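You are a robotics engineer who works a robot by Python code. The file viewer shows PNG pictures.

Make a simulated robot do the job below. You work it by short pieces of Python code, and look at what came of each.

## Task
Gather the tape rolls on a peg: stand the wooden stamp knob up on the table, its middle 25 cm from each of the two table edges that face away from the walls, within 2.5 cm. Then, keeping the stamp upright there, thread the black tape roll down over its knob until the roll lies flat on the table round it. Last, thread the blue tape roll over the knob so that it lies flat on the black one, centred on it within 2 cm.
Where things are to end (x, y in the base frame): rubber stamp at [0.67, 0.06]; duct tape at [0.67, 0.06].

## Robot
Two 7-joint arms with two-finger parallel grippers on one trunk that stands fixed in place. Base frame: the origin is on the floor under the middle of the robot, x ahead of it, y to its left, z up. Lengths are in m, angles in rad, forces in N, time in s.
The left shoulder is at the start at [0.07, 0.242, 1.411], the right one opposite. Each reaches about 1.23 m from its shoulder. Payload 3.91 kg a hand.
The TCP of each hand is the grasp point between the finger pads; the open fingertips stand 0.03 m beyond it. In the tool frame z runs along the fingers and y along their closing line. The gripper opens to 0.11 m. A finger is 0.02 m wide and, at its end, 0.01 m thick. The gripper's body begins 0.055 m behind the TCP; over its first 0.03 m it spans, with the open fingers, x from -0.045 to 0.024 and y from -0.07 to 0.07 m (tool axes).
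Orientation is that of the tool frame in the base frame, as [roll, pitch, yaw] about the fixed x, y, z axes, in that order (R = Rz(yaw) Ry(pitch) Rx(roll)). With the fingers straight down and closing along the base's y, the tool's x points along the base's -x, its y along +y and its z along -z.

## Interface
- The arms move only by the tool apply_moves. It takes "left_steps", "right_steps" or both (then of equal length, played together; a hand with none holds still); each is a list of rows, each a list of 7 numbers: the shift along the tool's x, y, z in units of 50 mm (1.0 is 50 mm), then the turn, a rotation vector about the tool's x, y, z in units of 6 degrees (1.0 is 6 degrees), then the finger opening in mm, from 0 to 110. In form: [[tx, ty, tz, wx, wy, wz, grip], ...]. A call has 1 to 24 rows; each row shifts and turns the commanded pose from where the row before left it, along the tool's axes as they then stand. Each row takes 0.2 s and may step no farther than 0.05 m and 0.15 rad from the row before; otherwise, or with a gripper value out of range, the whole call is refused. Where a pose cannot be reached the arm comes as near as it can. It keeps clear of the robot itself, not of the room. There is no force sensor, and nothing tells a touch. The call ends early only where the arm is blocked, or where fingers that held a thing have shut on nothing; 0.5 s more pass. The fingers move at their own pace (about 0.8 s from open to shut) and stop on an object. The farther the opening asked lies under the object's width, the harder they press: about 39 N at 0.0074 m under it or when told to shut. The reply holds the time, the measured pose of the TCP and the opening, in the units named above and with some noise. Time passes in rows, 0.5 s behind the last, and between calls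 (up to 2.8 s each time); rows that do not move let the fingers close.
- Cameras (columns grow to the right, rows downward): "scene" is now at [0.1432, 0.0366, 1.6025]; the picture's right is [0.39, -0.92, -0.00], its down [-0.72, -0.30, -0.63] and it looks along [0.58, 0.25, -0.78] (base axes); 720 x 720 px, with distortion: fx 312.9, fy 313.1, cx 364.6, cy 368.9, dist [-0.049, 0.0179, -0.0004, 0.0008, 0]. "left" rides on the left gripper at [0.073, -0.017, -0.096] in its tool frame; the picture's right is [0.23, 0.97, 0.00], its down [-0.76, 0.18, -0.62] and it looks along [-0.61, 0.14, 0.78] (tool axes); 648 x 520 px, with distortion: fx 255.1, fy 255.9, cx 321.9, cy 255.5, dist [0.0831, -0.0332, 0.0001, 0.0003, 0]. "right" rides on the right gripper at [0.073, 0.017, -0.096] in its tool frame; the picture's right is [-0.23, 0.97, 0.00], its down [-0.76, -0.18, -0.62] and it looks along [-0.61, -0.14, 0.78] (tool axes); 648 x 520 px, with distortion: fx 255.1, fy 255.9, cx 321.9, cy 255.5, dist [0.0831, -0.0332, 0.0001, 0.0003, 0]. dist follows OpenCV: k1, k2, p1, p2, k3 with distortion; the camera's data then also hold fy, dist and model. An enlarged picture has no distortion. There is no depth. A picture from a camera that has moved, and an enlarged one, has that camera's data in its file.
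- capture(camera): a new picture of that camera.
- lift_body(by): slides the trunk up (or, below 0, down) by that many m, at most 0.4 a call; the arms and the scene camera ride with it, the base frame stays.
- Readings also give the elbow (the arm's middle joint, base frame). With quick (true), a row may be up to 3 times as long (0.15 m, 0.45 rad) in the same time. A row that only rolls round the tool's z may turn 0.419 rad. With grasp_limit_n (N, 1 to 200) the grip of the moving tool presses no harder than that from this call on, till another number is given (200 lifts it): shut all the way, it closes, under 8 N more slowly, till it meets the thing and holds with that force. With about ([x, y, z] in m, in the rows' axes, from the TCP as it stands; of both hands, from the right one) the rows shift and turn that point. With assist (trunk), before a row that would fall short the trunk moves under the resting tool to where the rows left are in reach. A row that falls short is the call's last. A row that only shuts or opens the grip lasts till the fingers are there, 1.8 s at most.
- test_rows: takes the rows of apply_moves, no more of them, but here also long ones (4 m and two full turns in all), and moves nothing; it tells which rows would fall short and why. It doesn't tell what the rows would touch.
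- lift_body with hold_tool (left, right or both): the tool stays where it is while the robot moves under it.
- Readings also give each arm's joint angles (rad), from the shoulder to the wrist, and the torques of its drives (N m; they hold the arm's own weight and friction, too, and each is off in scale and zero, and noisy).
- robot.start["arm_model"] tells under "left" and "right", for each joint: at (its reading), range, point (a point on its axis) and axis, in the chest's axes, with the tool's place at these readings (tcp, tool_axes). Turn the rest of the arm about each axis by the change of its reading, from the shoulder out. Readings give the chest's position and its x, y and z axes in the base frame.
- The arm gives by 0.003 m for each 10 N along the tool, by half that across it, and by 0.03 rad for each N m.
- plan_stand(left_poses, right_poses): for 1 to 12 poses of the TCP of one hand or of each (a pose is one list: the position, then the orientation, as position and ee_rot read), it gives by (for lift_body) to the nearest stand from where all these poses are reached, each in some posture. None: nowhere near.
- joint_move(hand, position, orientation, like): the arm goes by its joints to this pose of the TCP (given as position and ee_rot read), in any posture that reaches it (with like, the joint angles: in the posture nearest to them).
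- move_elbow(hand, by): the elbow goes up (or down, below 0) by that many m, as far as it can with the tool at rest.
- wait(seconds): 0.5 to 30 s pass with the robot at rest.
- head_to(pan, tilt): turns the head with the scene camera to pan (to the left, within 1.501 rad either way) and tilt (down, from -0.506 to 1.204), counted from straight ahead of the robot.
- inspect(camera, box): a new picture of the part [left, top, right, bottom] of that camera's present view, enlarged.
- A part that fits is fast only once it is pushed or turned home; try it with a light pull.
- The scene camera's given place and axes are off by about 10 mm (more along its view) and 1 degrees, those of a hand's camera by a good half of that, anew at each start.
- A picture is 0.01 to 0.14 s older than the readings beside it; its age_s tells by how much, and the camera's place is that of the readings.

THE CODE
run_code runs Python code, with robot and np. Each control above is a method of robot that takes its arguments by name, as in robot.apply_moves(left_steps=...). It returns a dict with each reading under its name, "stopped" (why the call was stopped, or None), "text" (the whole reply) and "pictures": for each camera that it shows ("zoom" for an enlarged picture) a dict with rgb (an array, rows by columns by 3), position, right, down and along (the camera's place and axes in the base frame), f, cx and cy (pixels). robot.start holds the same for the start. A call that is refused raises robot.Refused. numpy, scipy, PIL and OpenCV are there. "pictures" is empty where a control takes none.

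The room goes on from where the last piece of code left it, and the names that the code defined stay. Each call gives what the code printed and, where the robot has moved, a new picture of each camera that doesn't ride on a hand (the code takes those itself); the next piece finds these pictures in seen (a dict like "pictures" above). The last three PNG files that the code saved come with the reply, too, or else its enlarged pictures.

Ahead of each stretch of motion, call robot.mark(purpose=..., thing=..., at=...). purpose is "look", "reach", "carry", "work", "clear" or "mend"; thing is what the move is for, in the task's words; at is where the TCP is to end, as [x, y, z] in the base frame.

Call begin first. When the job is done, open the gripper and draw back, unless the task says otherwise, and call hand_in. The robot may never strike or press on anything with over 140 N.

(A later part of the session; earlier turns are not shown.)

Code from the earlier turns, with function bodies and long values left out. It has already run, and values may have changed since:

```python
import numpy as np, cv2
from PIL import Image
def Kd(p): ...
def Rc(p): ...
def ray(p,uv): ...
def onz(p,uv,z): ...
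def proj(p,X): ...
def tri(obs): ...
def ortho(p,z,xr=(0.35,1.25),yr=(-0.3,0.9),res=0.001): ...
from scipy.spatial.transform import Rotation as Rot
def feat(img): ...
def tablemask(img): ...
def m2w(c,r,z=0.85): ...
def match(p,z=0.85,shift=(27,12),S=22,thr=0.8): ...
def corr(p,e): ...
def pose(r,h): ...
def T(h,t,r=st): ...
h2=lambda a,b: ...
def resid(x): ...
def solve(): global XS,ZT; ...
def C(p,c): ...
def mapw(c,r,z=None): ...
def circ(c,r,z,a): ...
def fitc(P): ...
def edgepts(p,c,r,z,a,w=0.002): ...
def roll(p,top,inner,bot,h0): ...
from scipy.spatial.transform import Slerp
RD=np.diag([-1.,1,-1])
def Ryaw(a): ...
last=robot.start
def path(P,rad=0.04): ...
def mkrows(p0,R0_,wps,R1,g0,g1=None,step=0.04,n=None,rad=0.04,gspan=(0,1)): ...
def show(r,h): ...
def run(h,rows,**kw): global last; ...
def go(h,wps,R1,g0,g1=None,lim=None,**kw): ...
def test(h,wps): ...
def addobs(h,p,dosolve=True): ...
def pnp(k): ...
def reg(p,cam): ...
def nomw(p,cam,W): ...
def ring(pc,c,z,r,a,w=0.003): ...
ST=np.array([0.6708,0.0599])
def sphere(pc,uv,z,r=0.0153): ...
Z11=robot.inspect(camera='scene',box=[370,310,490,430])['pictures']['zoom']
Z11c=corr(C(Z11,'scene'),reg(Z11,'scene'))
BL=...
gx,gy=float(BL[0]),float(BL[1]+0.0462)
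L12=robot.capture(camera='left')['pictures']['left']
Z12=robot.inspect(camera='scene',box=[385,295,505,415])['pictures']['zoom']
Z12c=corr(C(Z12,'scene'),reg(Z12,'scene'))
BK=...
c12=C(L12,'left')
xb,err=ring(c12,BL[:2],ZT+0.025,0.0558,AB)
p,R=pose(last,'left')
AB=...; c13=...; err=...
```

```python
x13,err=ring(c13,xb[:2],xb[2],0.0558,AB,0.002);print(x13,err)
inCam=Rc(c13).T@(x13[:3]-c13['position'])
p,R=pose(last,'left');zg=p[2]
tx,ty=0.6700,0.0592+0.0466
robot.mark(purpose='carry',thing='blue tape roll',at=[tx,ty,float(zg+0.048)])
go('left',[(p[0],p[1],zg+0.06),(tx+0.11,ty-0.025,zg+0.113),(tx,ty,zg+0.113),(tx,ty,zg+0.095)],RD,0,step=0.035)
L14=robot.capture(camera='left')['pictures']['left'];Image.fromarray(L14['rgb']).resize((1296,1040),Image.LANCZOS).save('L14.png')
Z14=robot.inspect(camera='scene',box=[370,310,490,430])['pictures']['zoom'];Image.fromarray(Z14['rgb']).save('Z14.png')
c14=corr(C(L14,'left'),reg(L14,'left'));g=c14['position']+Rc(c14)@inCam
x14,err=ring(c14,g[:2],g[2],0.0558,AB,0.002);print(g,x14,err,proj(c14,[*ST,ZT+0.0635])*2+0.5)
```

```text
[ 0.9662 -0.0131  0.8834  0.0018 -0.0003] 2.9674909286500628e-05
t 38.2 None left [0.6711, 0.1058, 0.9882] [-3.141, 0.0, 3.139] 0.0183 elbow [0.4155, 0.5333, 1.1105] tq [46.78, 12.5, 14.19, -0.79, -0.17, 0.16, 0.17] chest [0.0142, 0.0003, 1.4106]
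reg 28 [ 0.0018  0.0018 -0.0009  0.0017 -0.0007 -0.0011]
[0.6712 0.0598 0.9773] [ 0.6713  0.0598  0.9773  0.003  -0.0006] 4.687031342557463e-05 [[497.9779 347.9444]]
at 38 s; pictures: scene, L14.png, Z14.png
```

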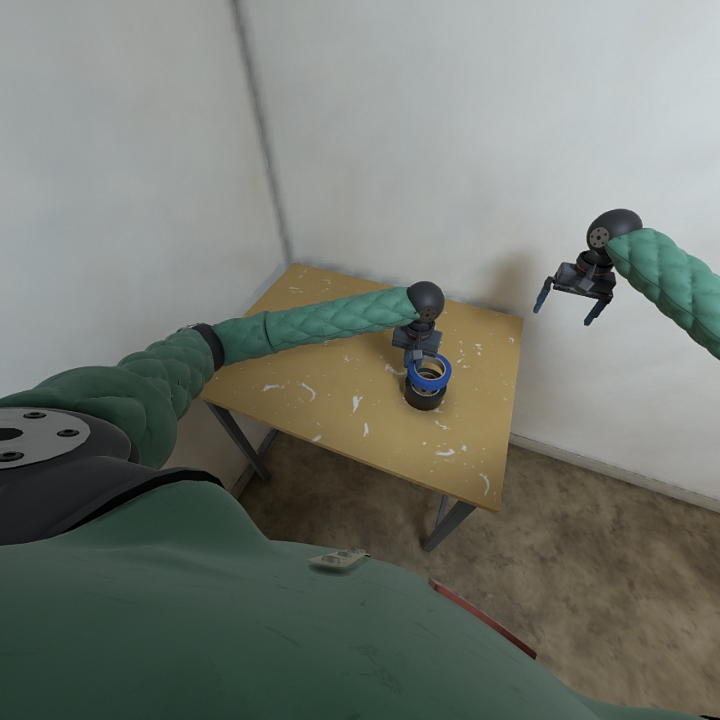

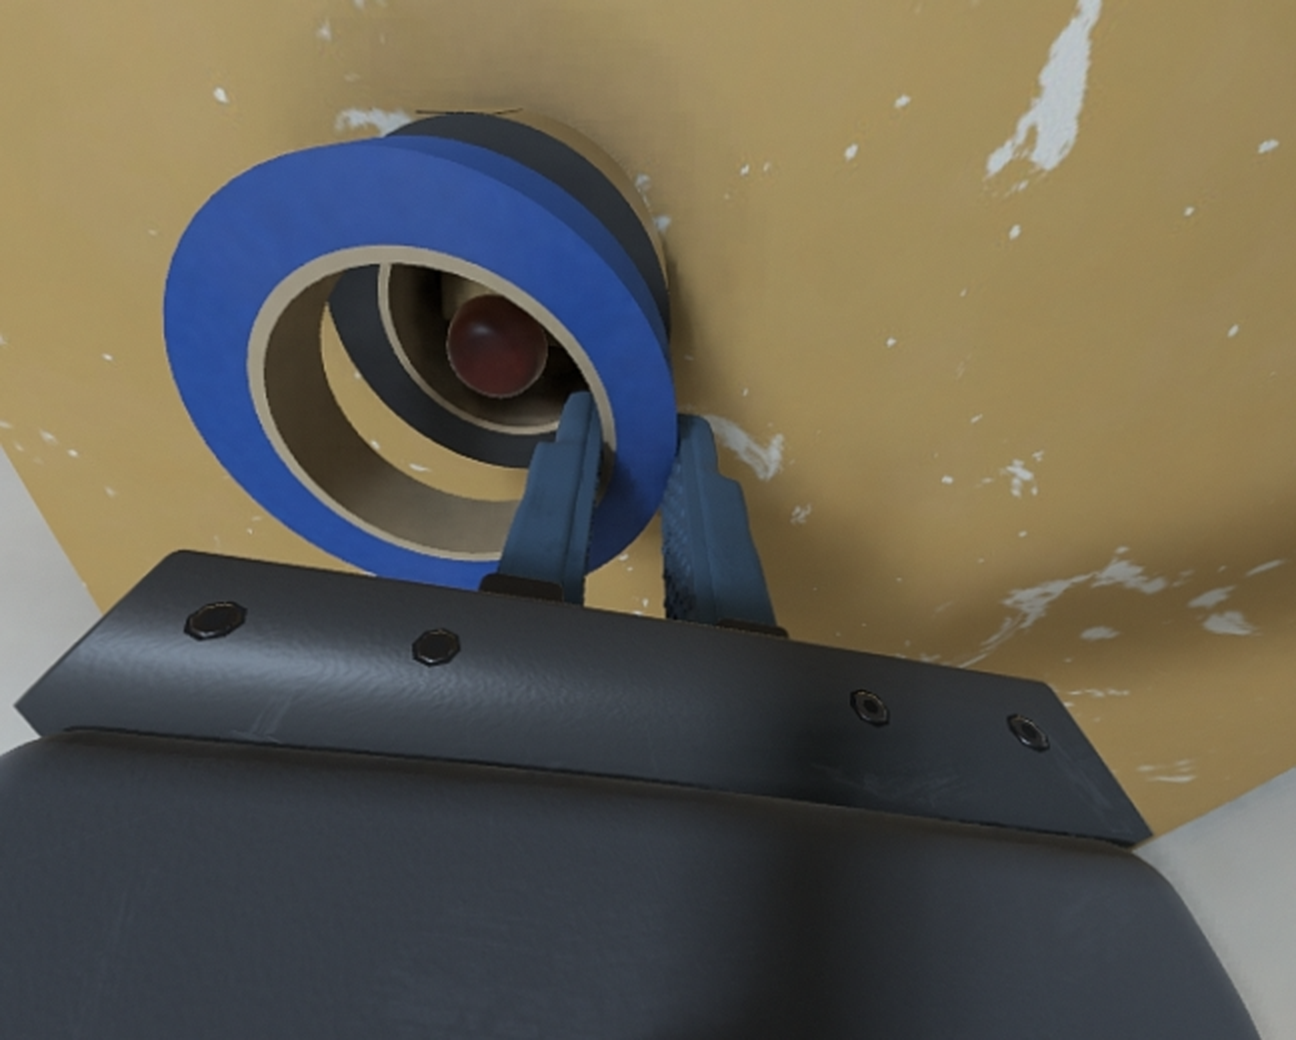

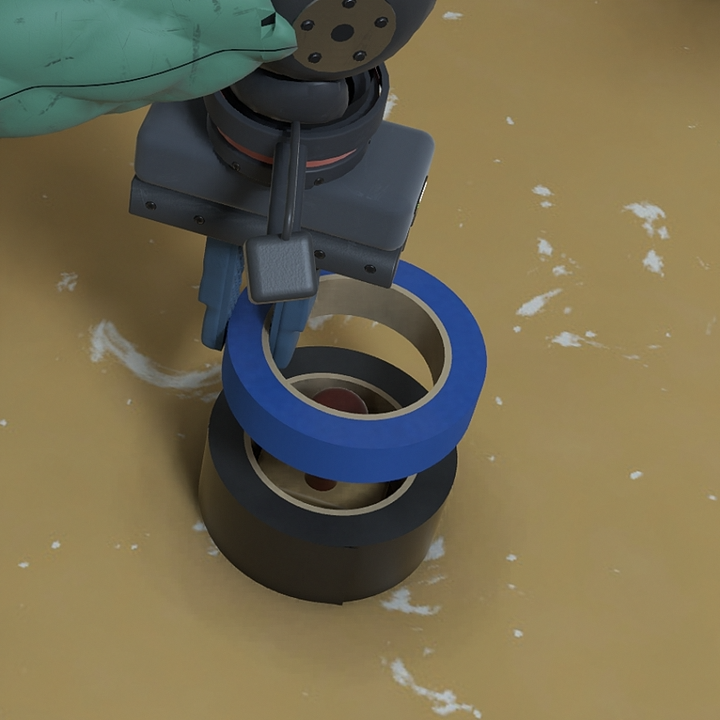

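```python
p,R=pose(last,'left')
go('left',[p+np.array([-0.0008,-0.0005,-0.0477])],R,0,step=0.011)
L15=robot.capture(camera='left')['pictures']['left'];Image.fromarray(L15['rgb']).resize((1296,1040),Image.LANCZOS).save('L15.png')
Z15=robot.inspect(camera='scene',box=[370,310,490,430])['pictures']['zoom'];Image.fromarray(Z15['rgb']).save('Z15.png')
c15=corr(C(L15,'left'),reg(L15,'left'));g=c15['position']+Rc(c15)@inCam
print(g,ring(c15,g[:2],g[2],0.0558,AB,0.002),ZT+0.073)
```

```text
t 39.6 None left [0.6694, 0.1052, 0.9413] [-3.14, 0.0, 3.139] 0.0183 elbow [0.3998, 0.5341, 1.0933] tq [43.36, 13.08, 13.67, -0.01, -0.02, 0.2, 0.06] chest [0.014, 0.0003, 1.4107]
reg 23 [ 0.0011  0.0016 -0.0001  0.0019  0.0024 -0.0005]
[0.6692 0.0591 0.932 ] (array([ 0.6693,  0.059 ,  0.932 ,  0.0027, -0.0001]), np.float64(2.2143084645716293e-05)) 0.9306748359899283
at 40 s; pictures: scene, L15.png, Z15.png
```

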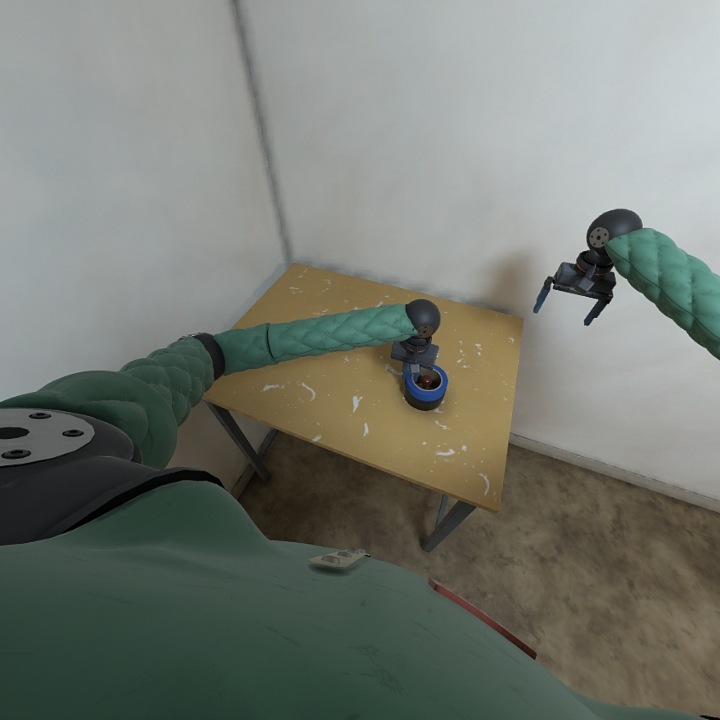

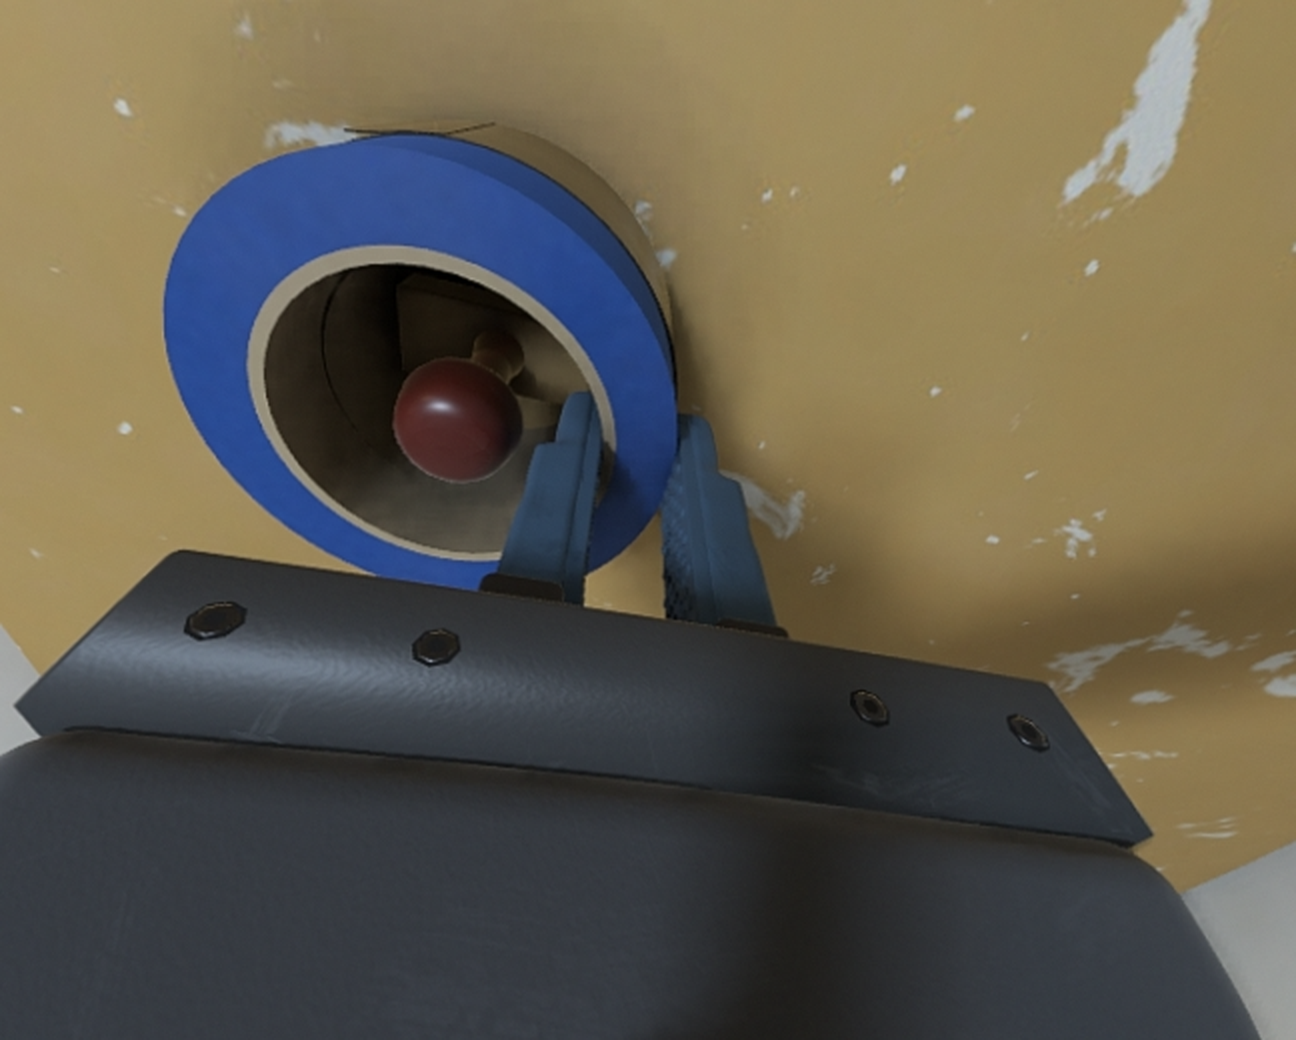

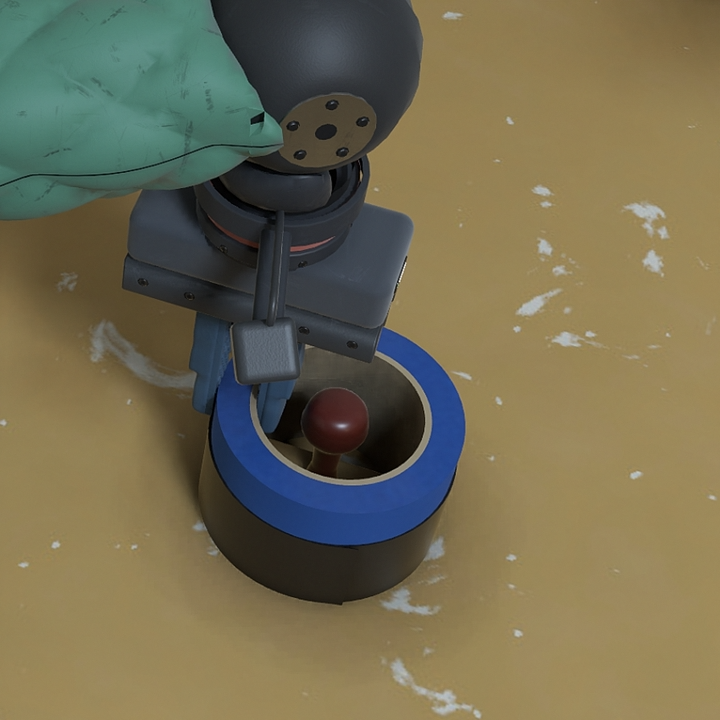

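```python
robot.mark(purpose='clear',thing='blue tape roll',at=[0.66,0.26,1.09])
run('left',[[0,0,0,0,0,0,27]])
if last['left_gripper_width']>0.024:
    p,R=pose(last,'left')
    go('left',[(p[0],p[1],1.05),(0.66,0.26,1.09)],R,27,110,step=0.033,gspan=(0.35,0.95))
ZF=robot.inspect(camera='scene',box=[370,325,490,445])['pictures']['zoom'];Image.fromarray(ZF['rgb']).save('ZF.png')
ZA2=robot.inspect(camera='scene',box=[160,200,540,580])['pictures']['zoom'];Image.fromarray(ZA2['rgb']).save('ZA2.png')
LF=robot.capture(camera='left')['pictures']['left'];Image.fromarray(LF['rgb']).resize((1296,1040),Image.LANCZOS).save('LF.png')
ZFc=corr(C(ZF,'scene'),reg(ZF,'scene'))
print('blue top',ring(ZFc,(0.670,0.059),ZT+0.073,0.0558,np.linspace(0,6.28,48),0.002))
print('black foot',fitc(onz(ZFc,edgepts(ZFc,BK[:2],0.0573,ZT,np.pi+np.linspace(-1.2,1.2,20)),ZT)))
print('near right corner',mapw(1073,814))
```

```text
t 40.2 None left [0.6689, 0.1051, 0.9414] [-3.141, -0.001, 3.139] 0.0271 elbow [0.3998, 0.5341, 1.0933] tq [45.12, 12.93, 14.11, -0.04, -0.15, 0.22, 0.19] chest [0.014, 0.0002, 1.4106]
t 43.4 None left [0.6595, 0.2607, 1.0893] [-3.139, 0.004, 3.138] 0.11 elbow [0.3547, 0.6563, 1.2062] tq [42.32, 19.18, 15.49, -2.74, -0.15, 0.07, 0.16] chest [0.0126, 0.0022, 1.4098]
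reg 24 [ 0.0001  0.0007 -0.0001  0.0007 -0.     -0.0001]
blue top (array([0.6681, 0.0584, 0.9321, 0.0031, 0.0013]), np.float64(4.1247479944009346e-05))
black foot (array([0.6716, 0.0591]), np.float64(0.058466759653509566))
near right corner [ 0.4199 -0.1895  0.8577]
at 43 s; pictures: scene, ZF.png, ZA2.png, LF.png
```

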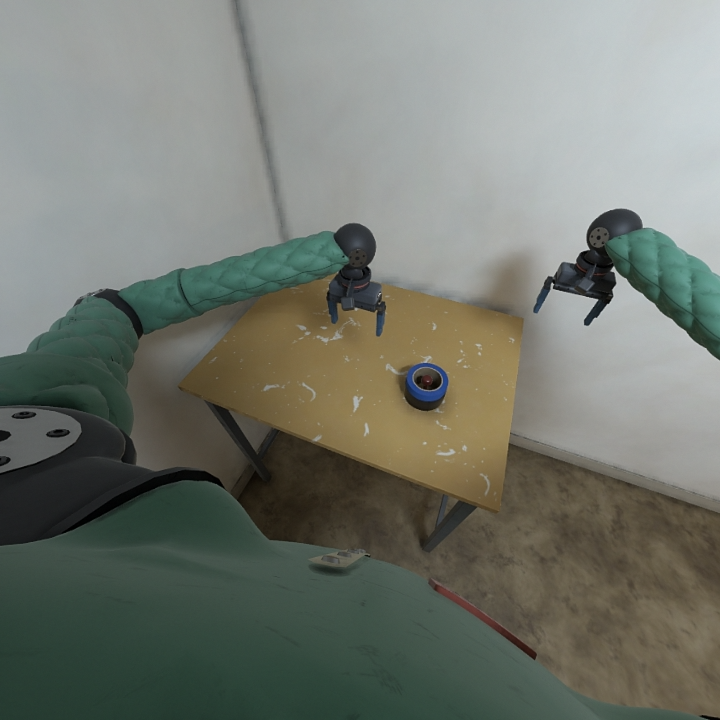

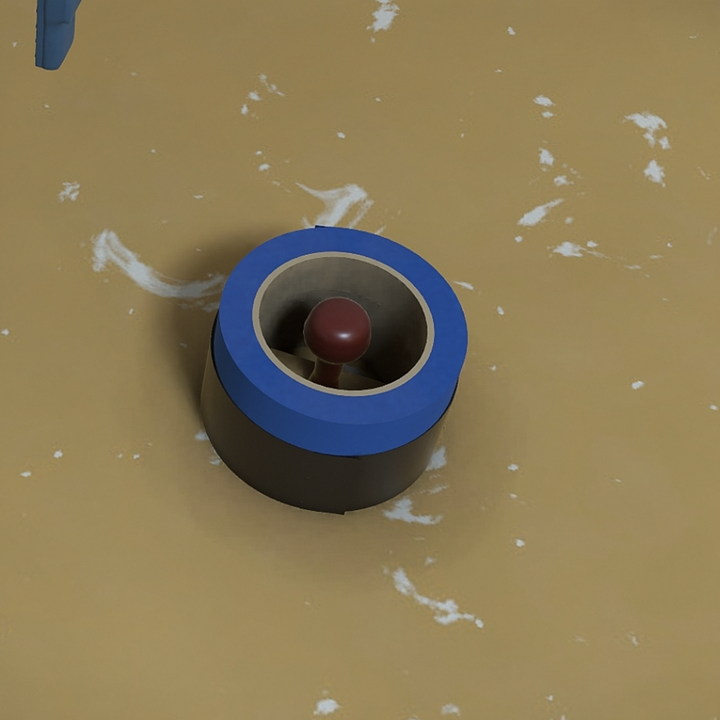

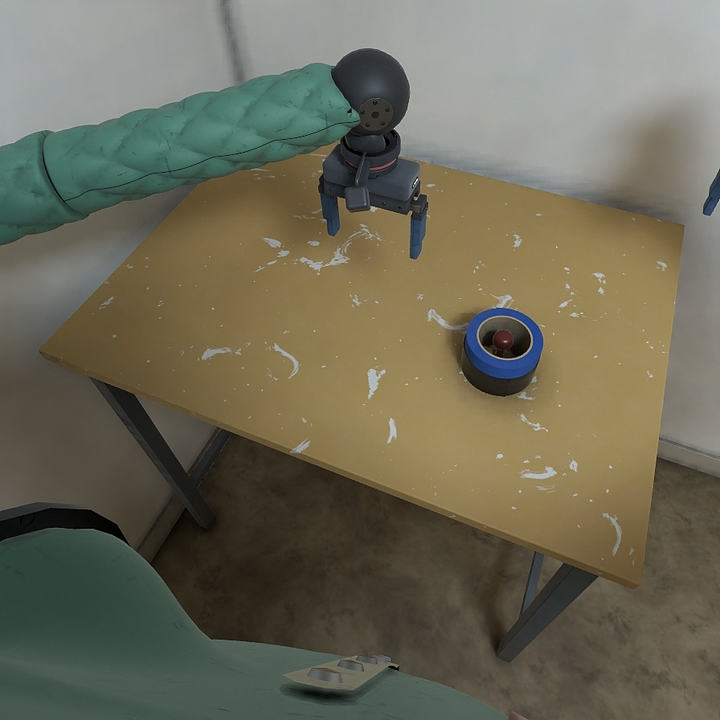

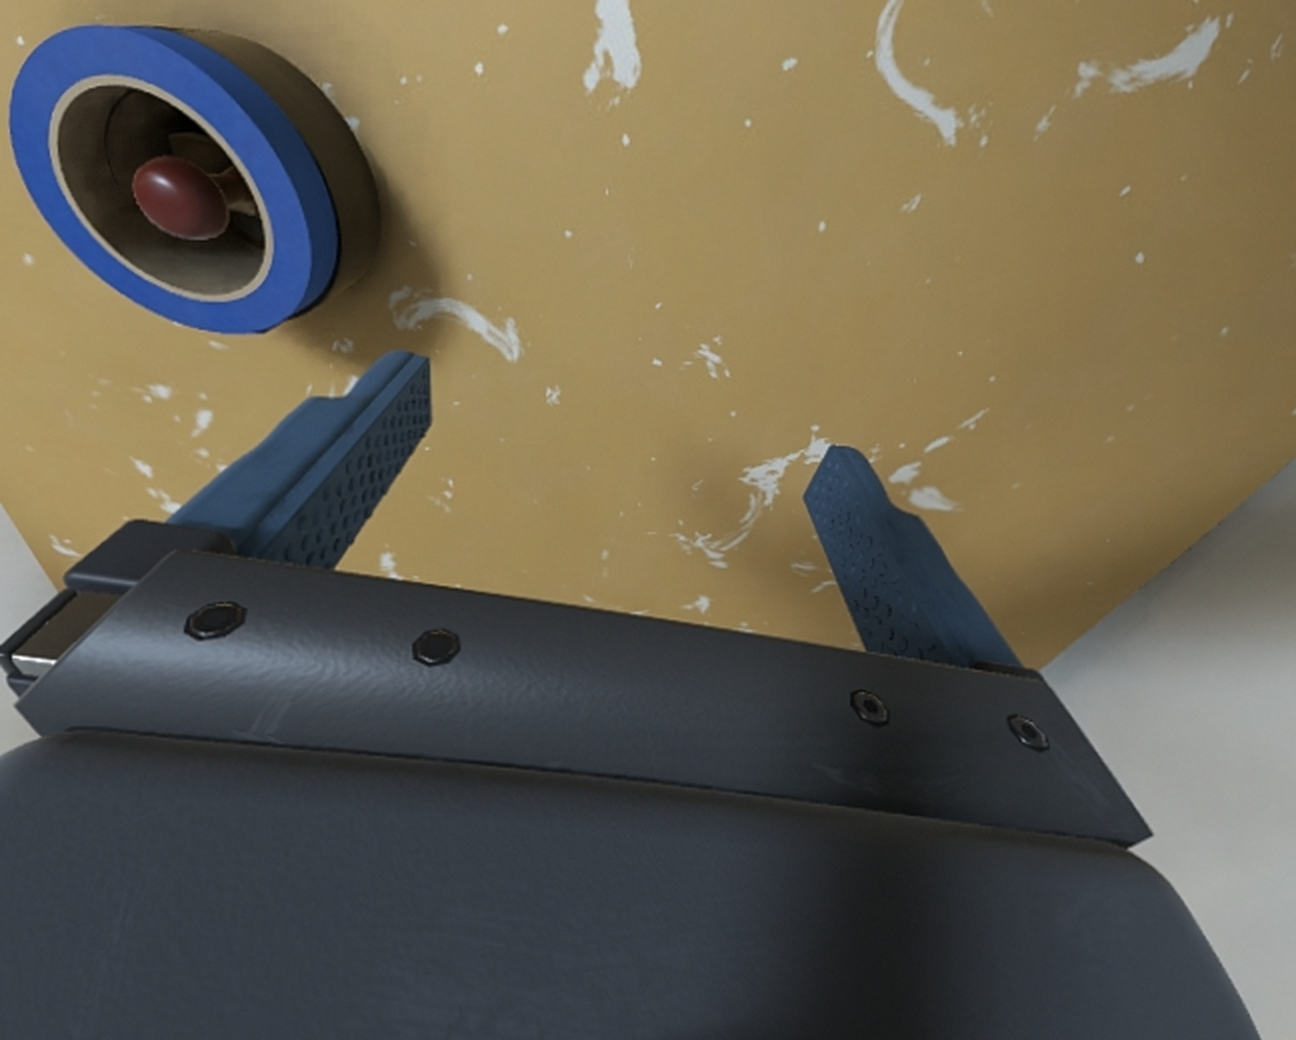

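Request:
hand_in()

```text
Handed in.
```

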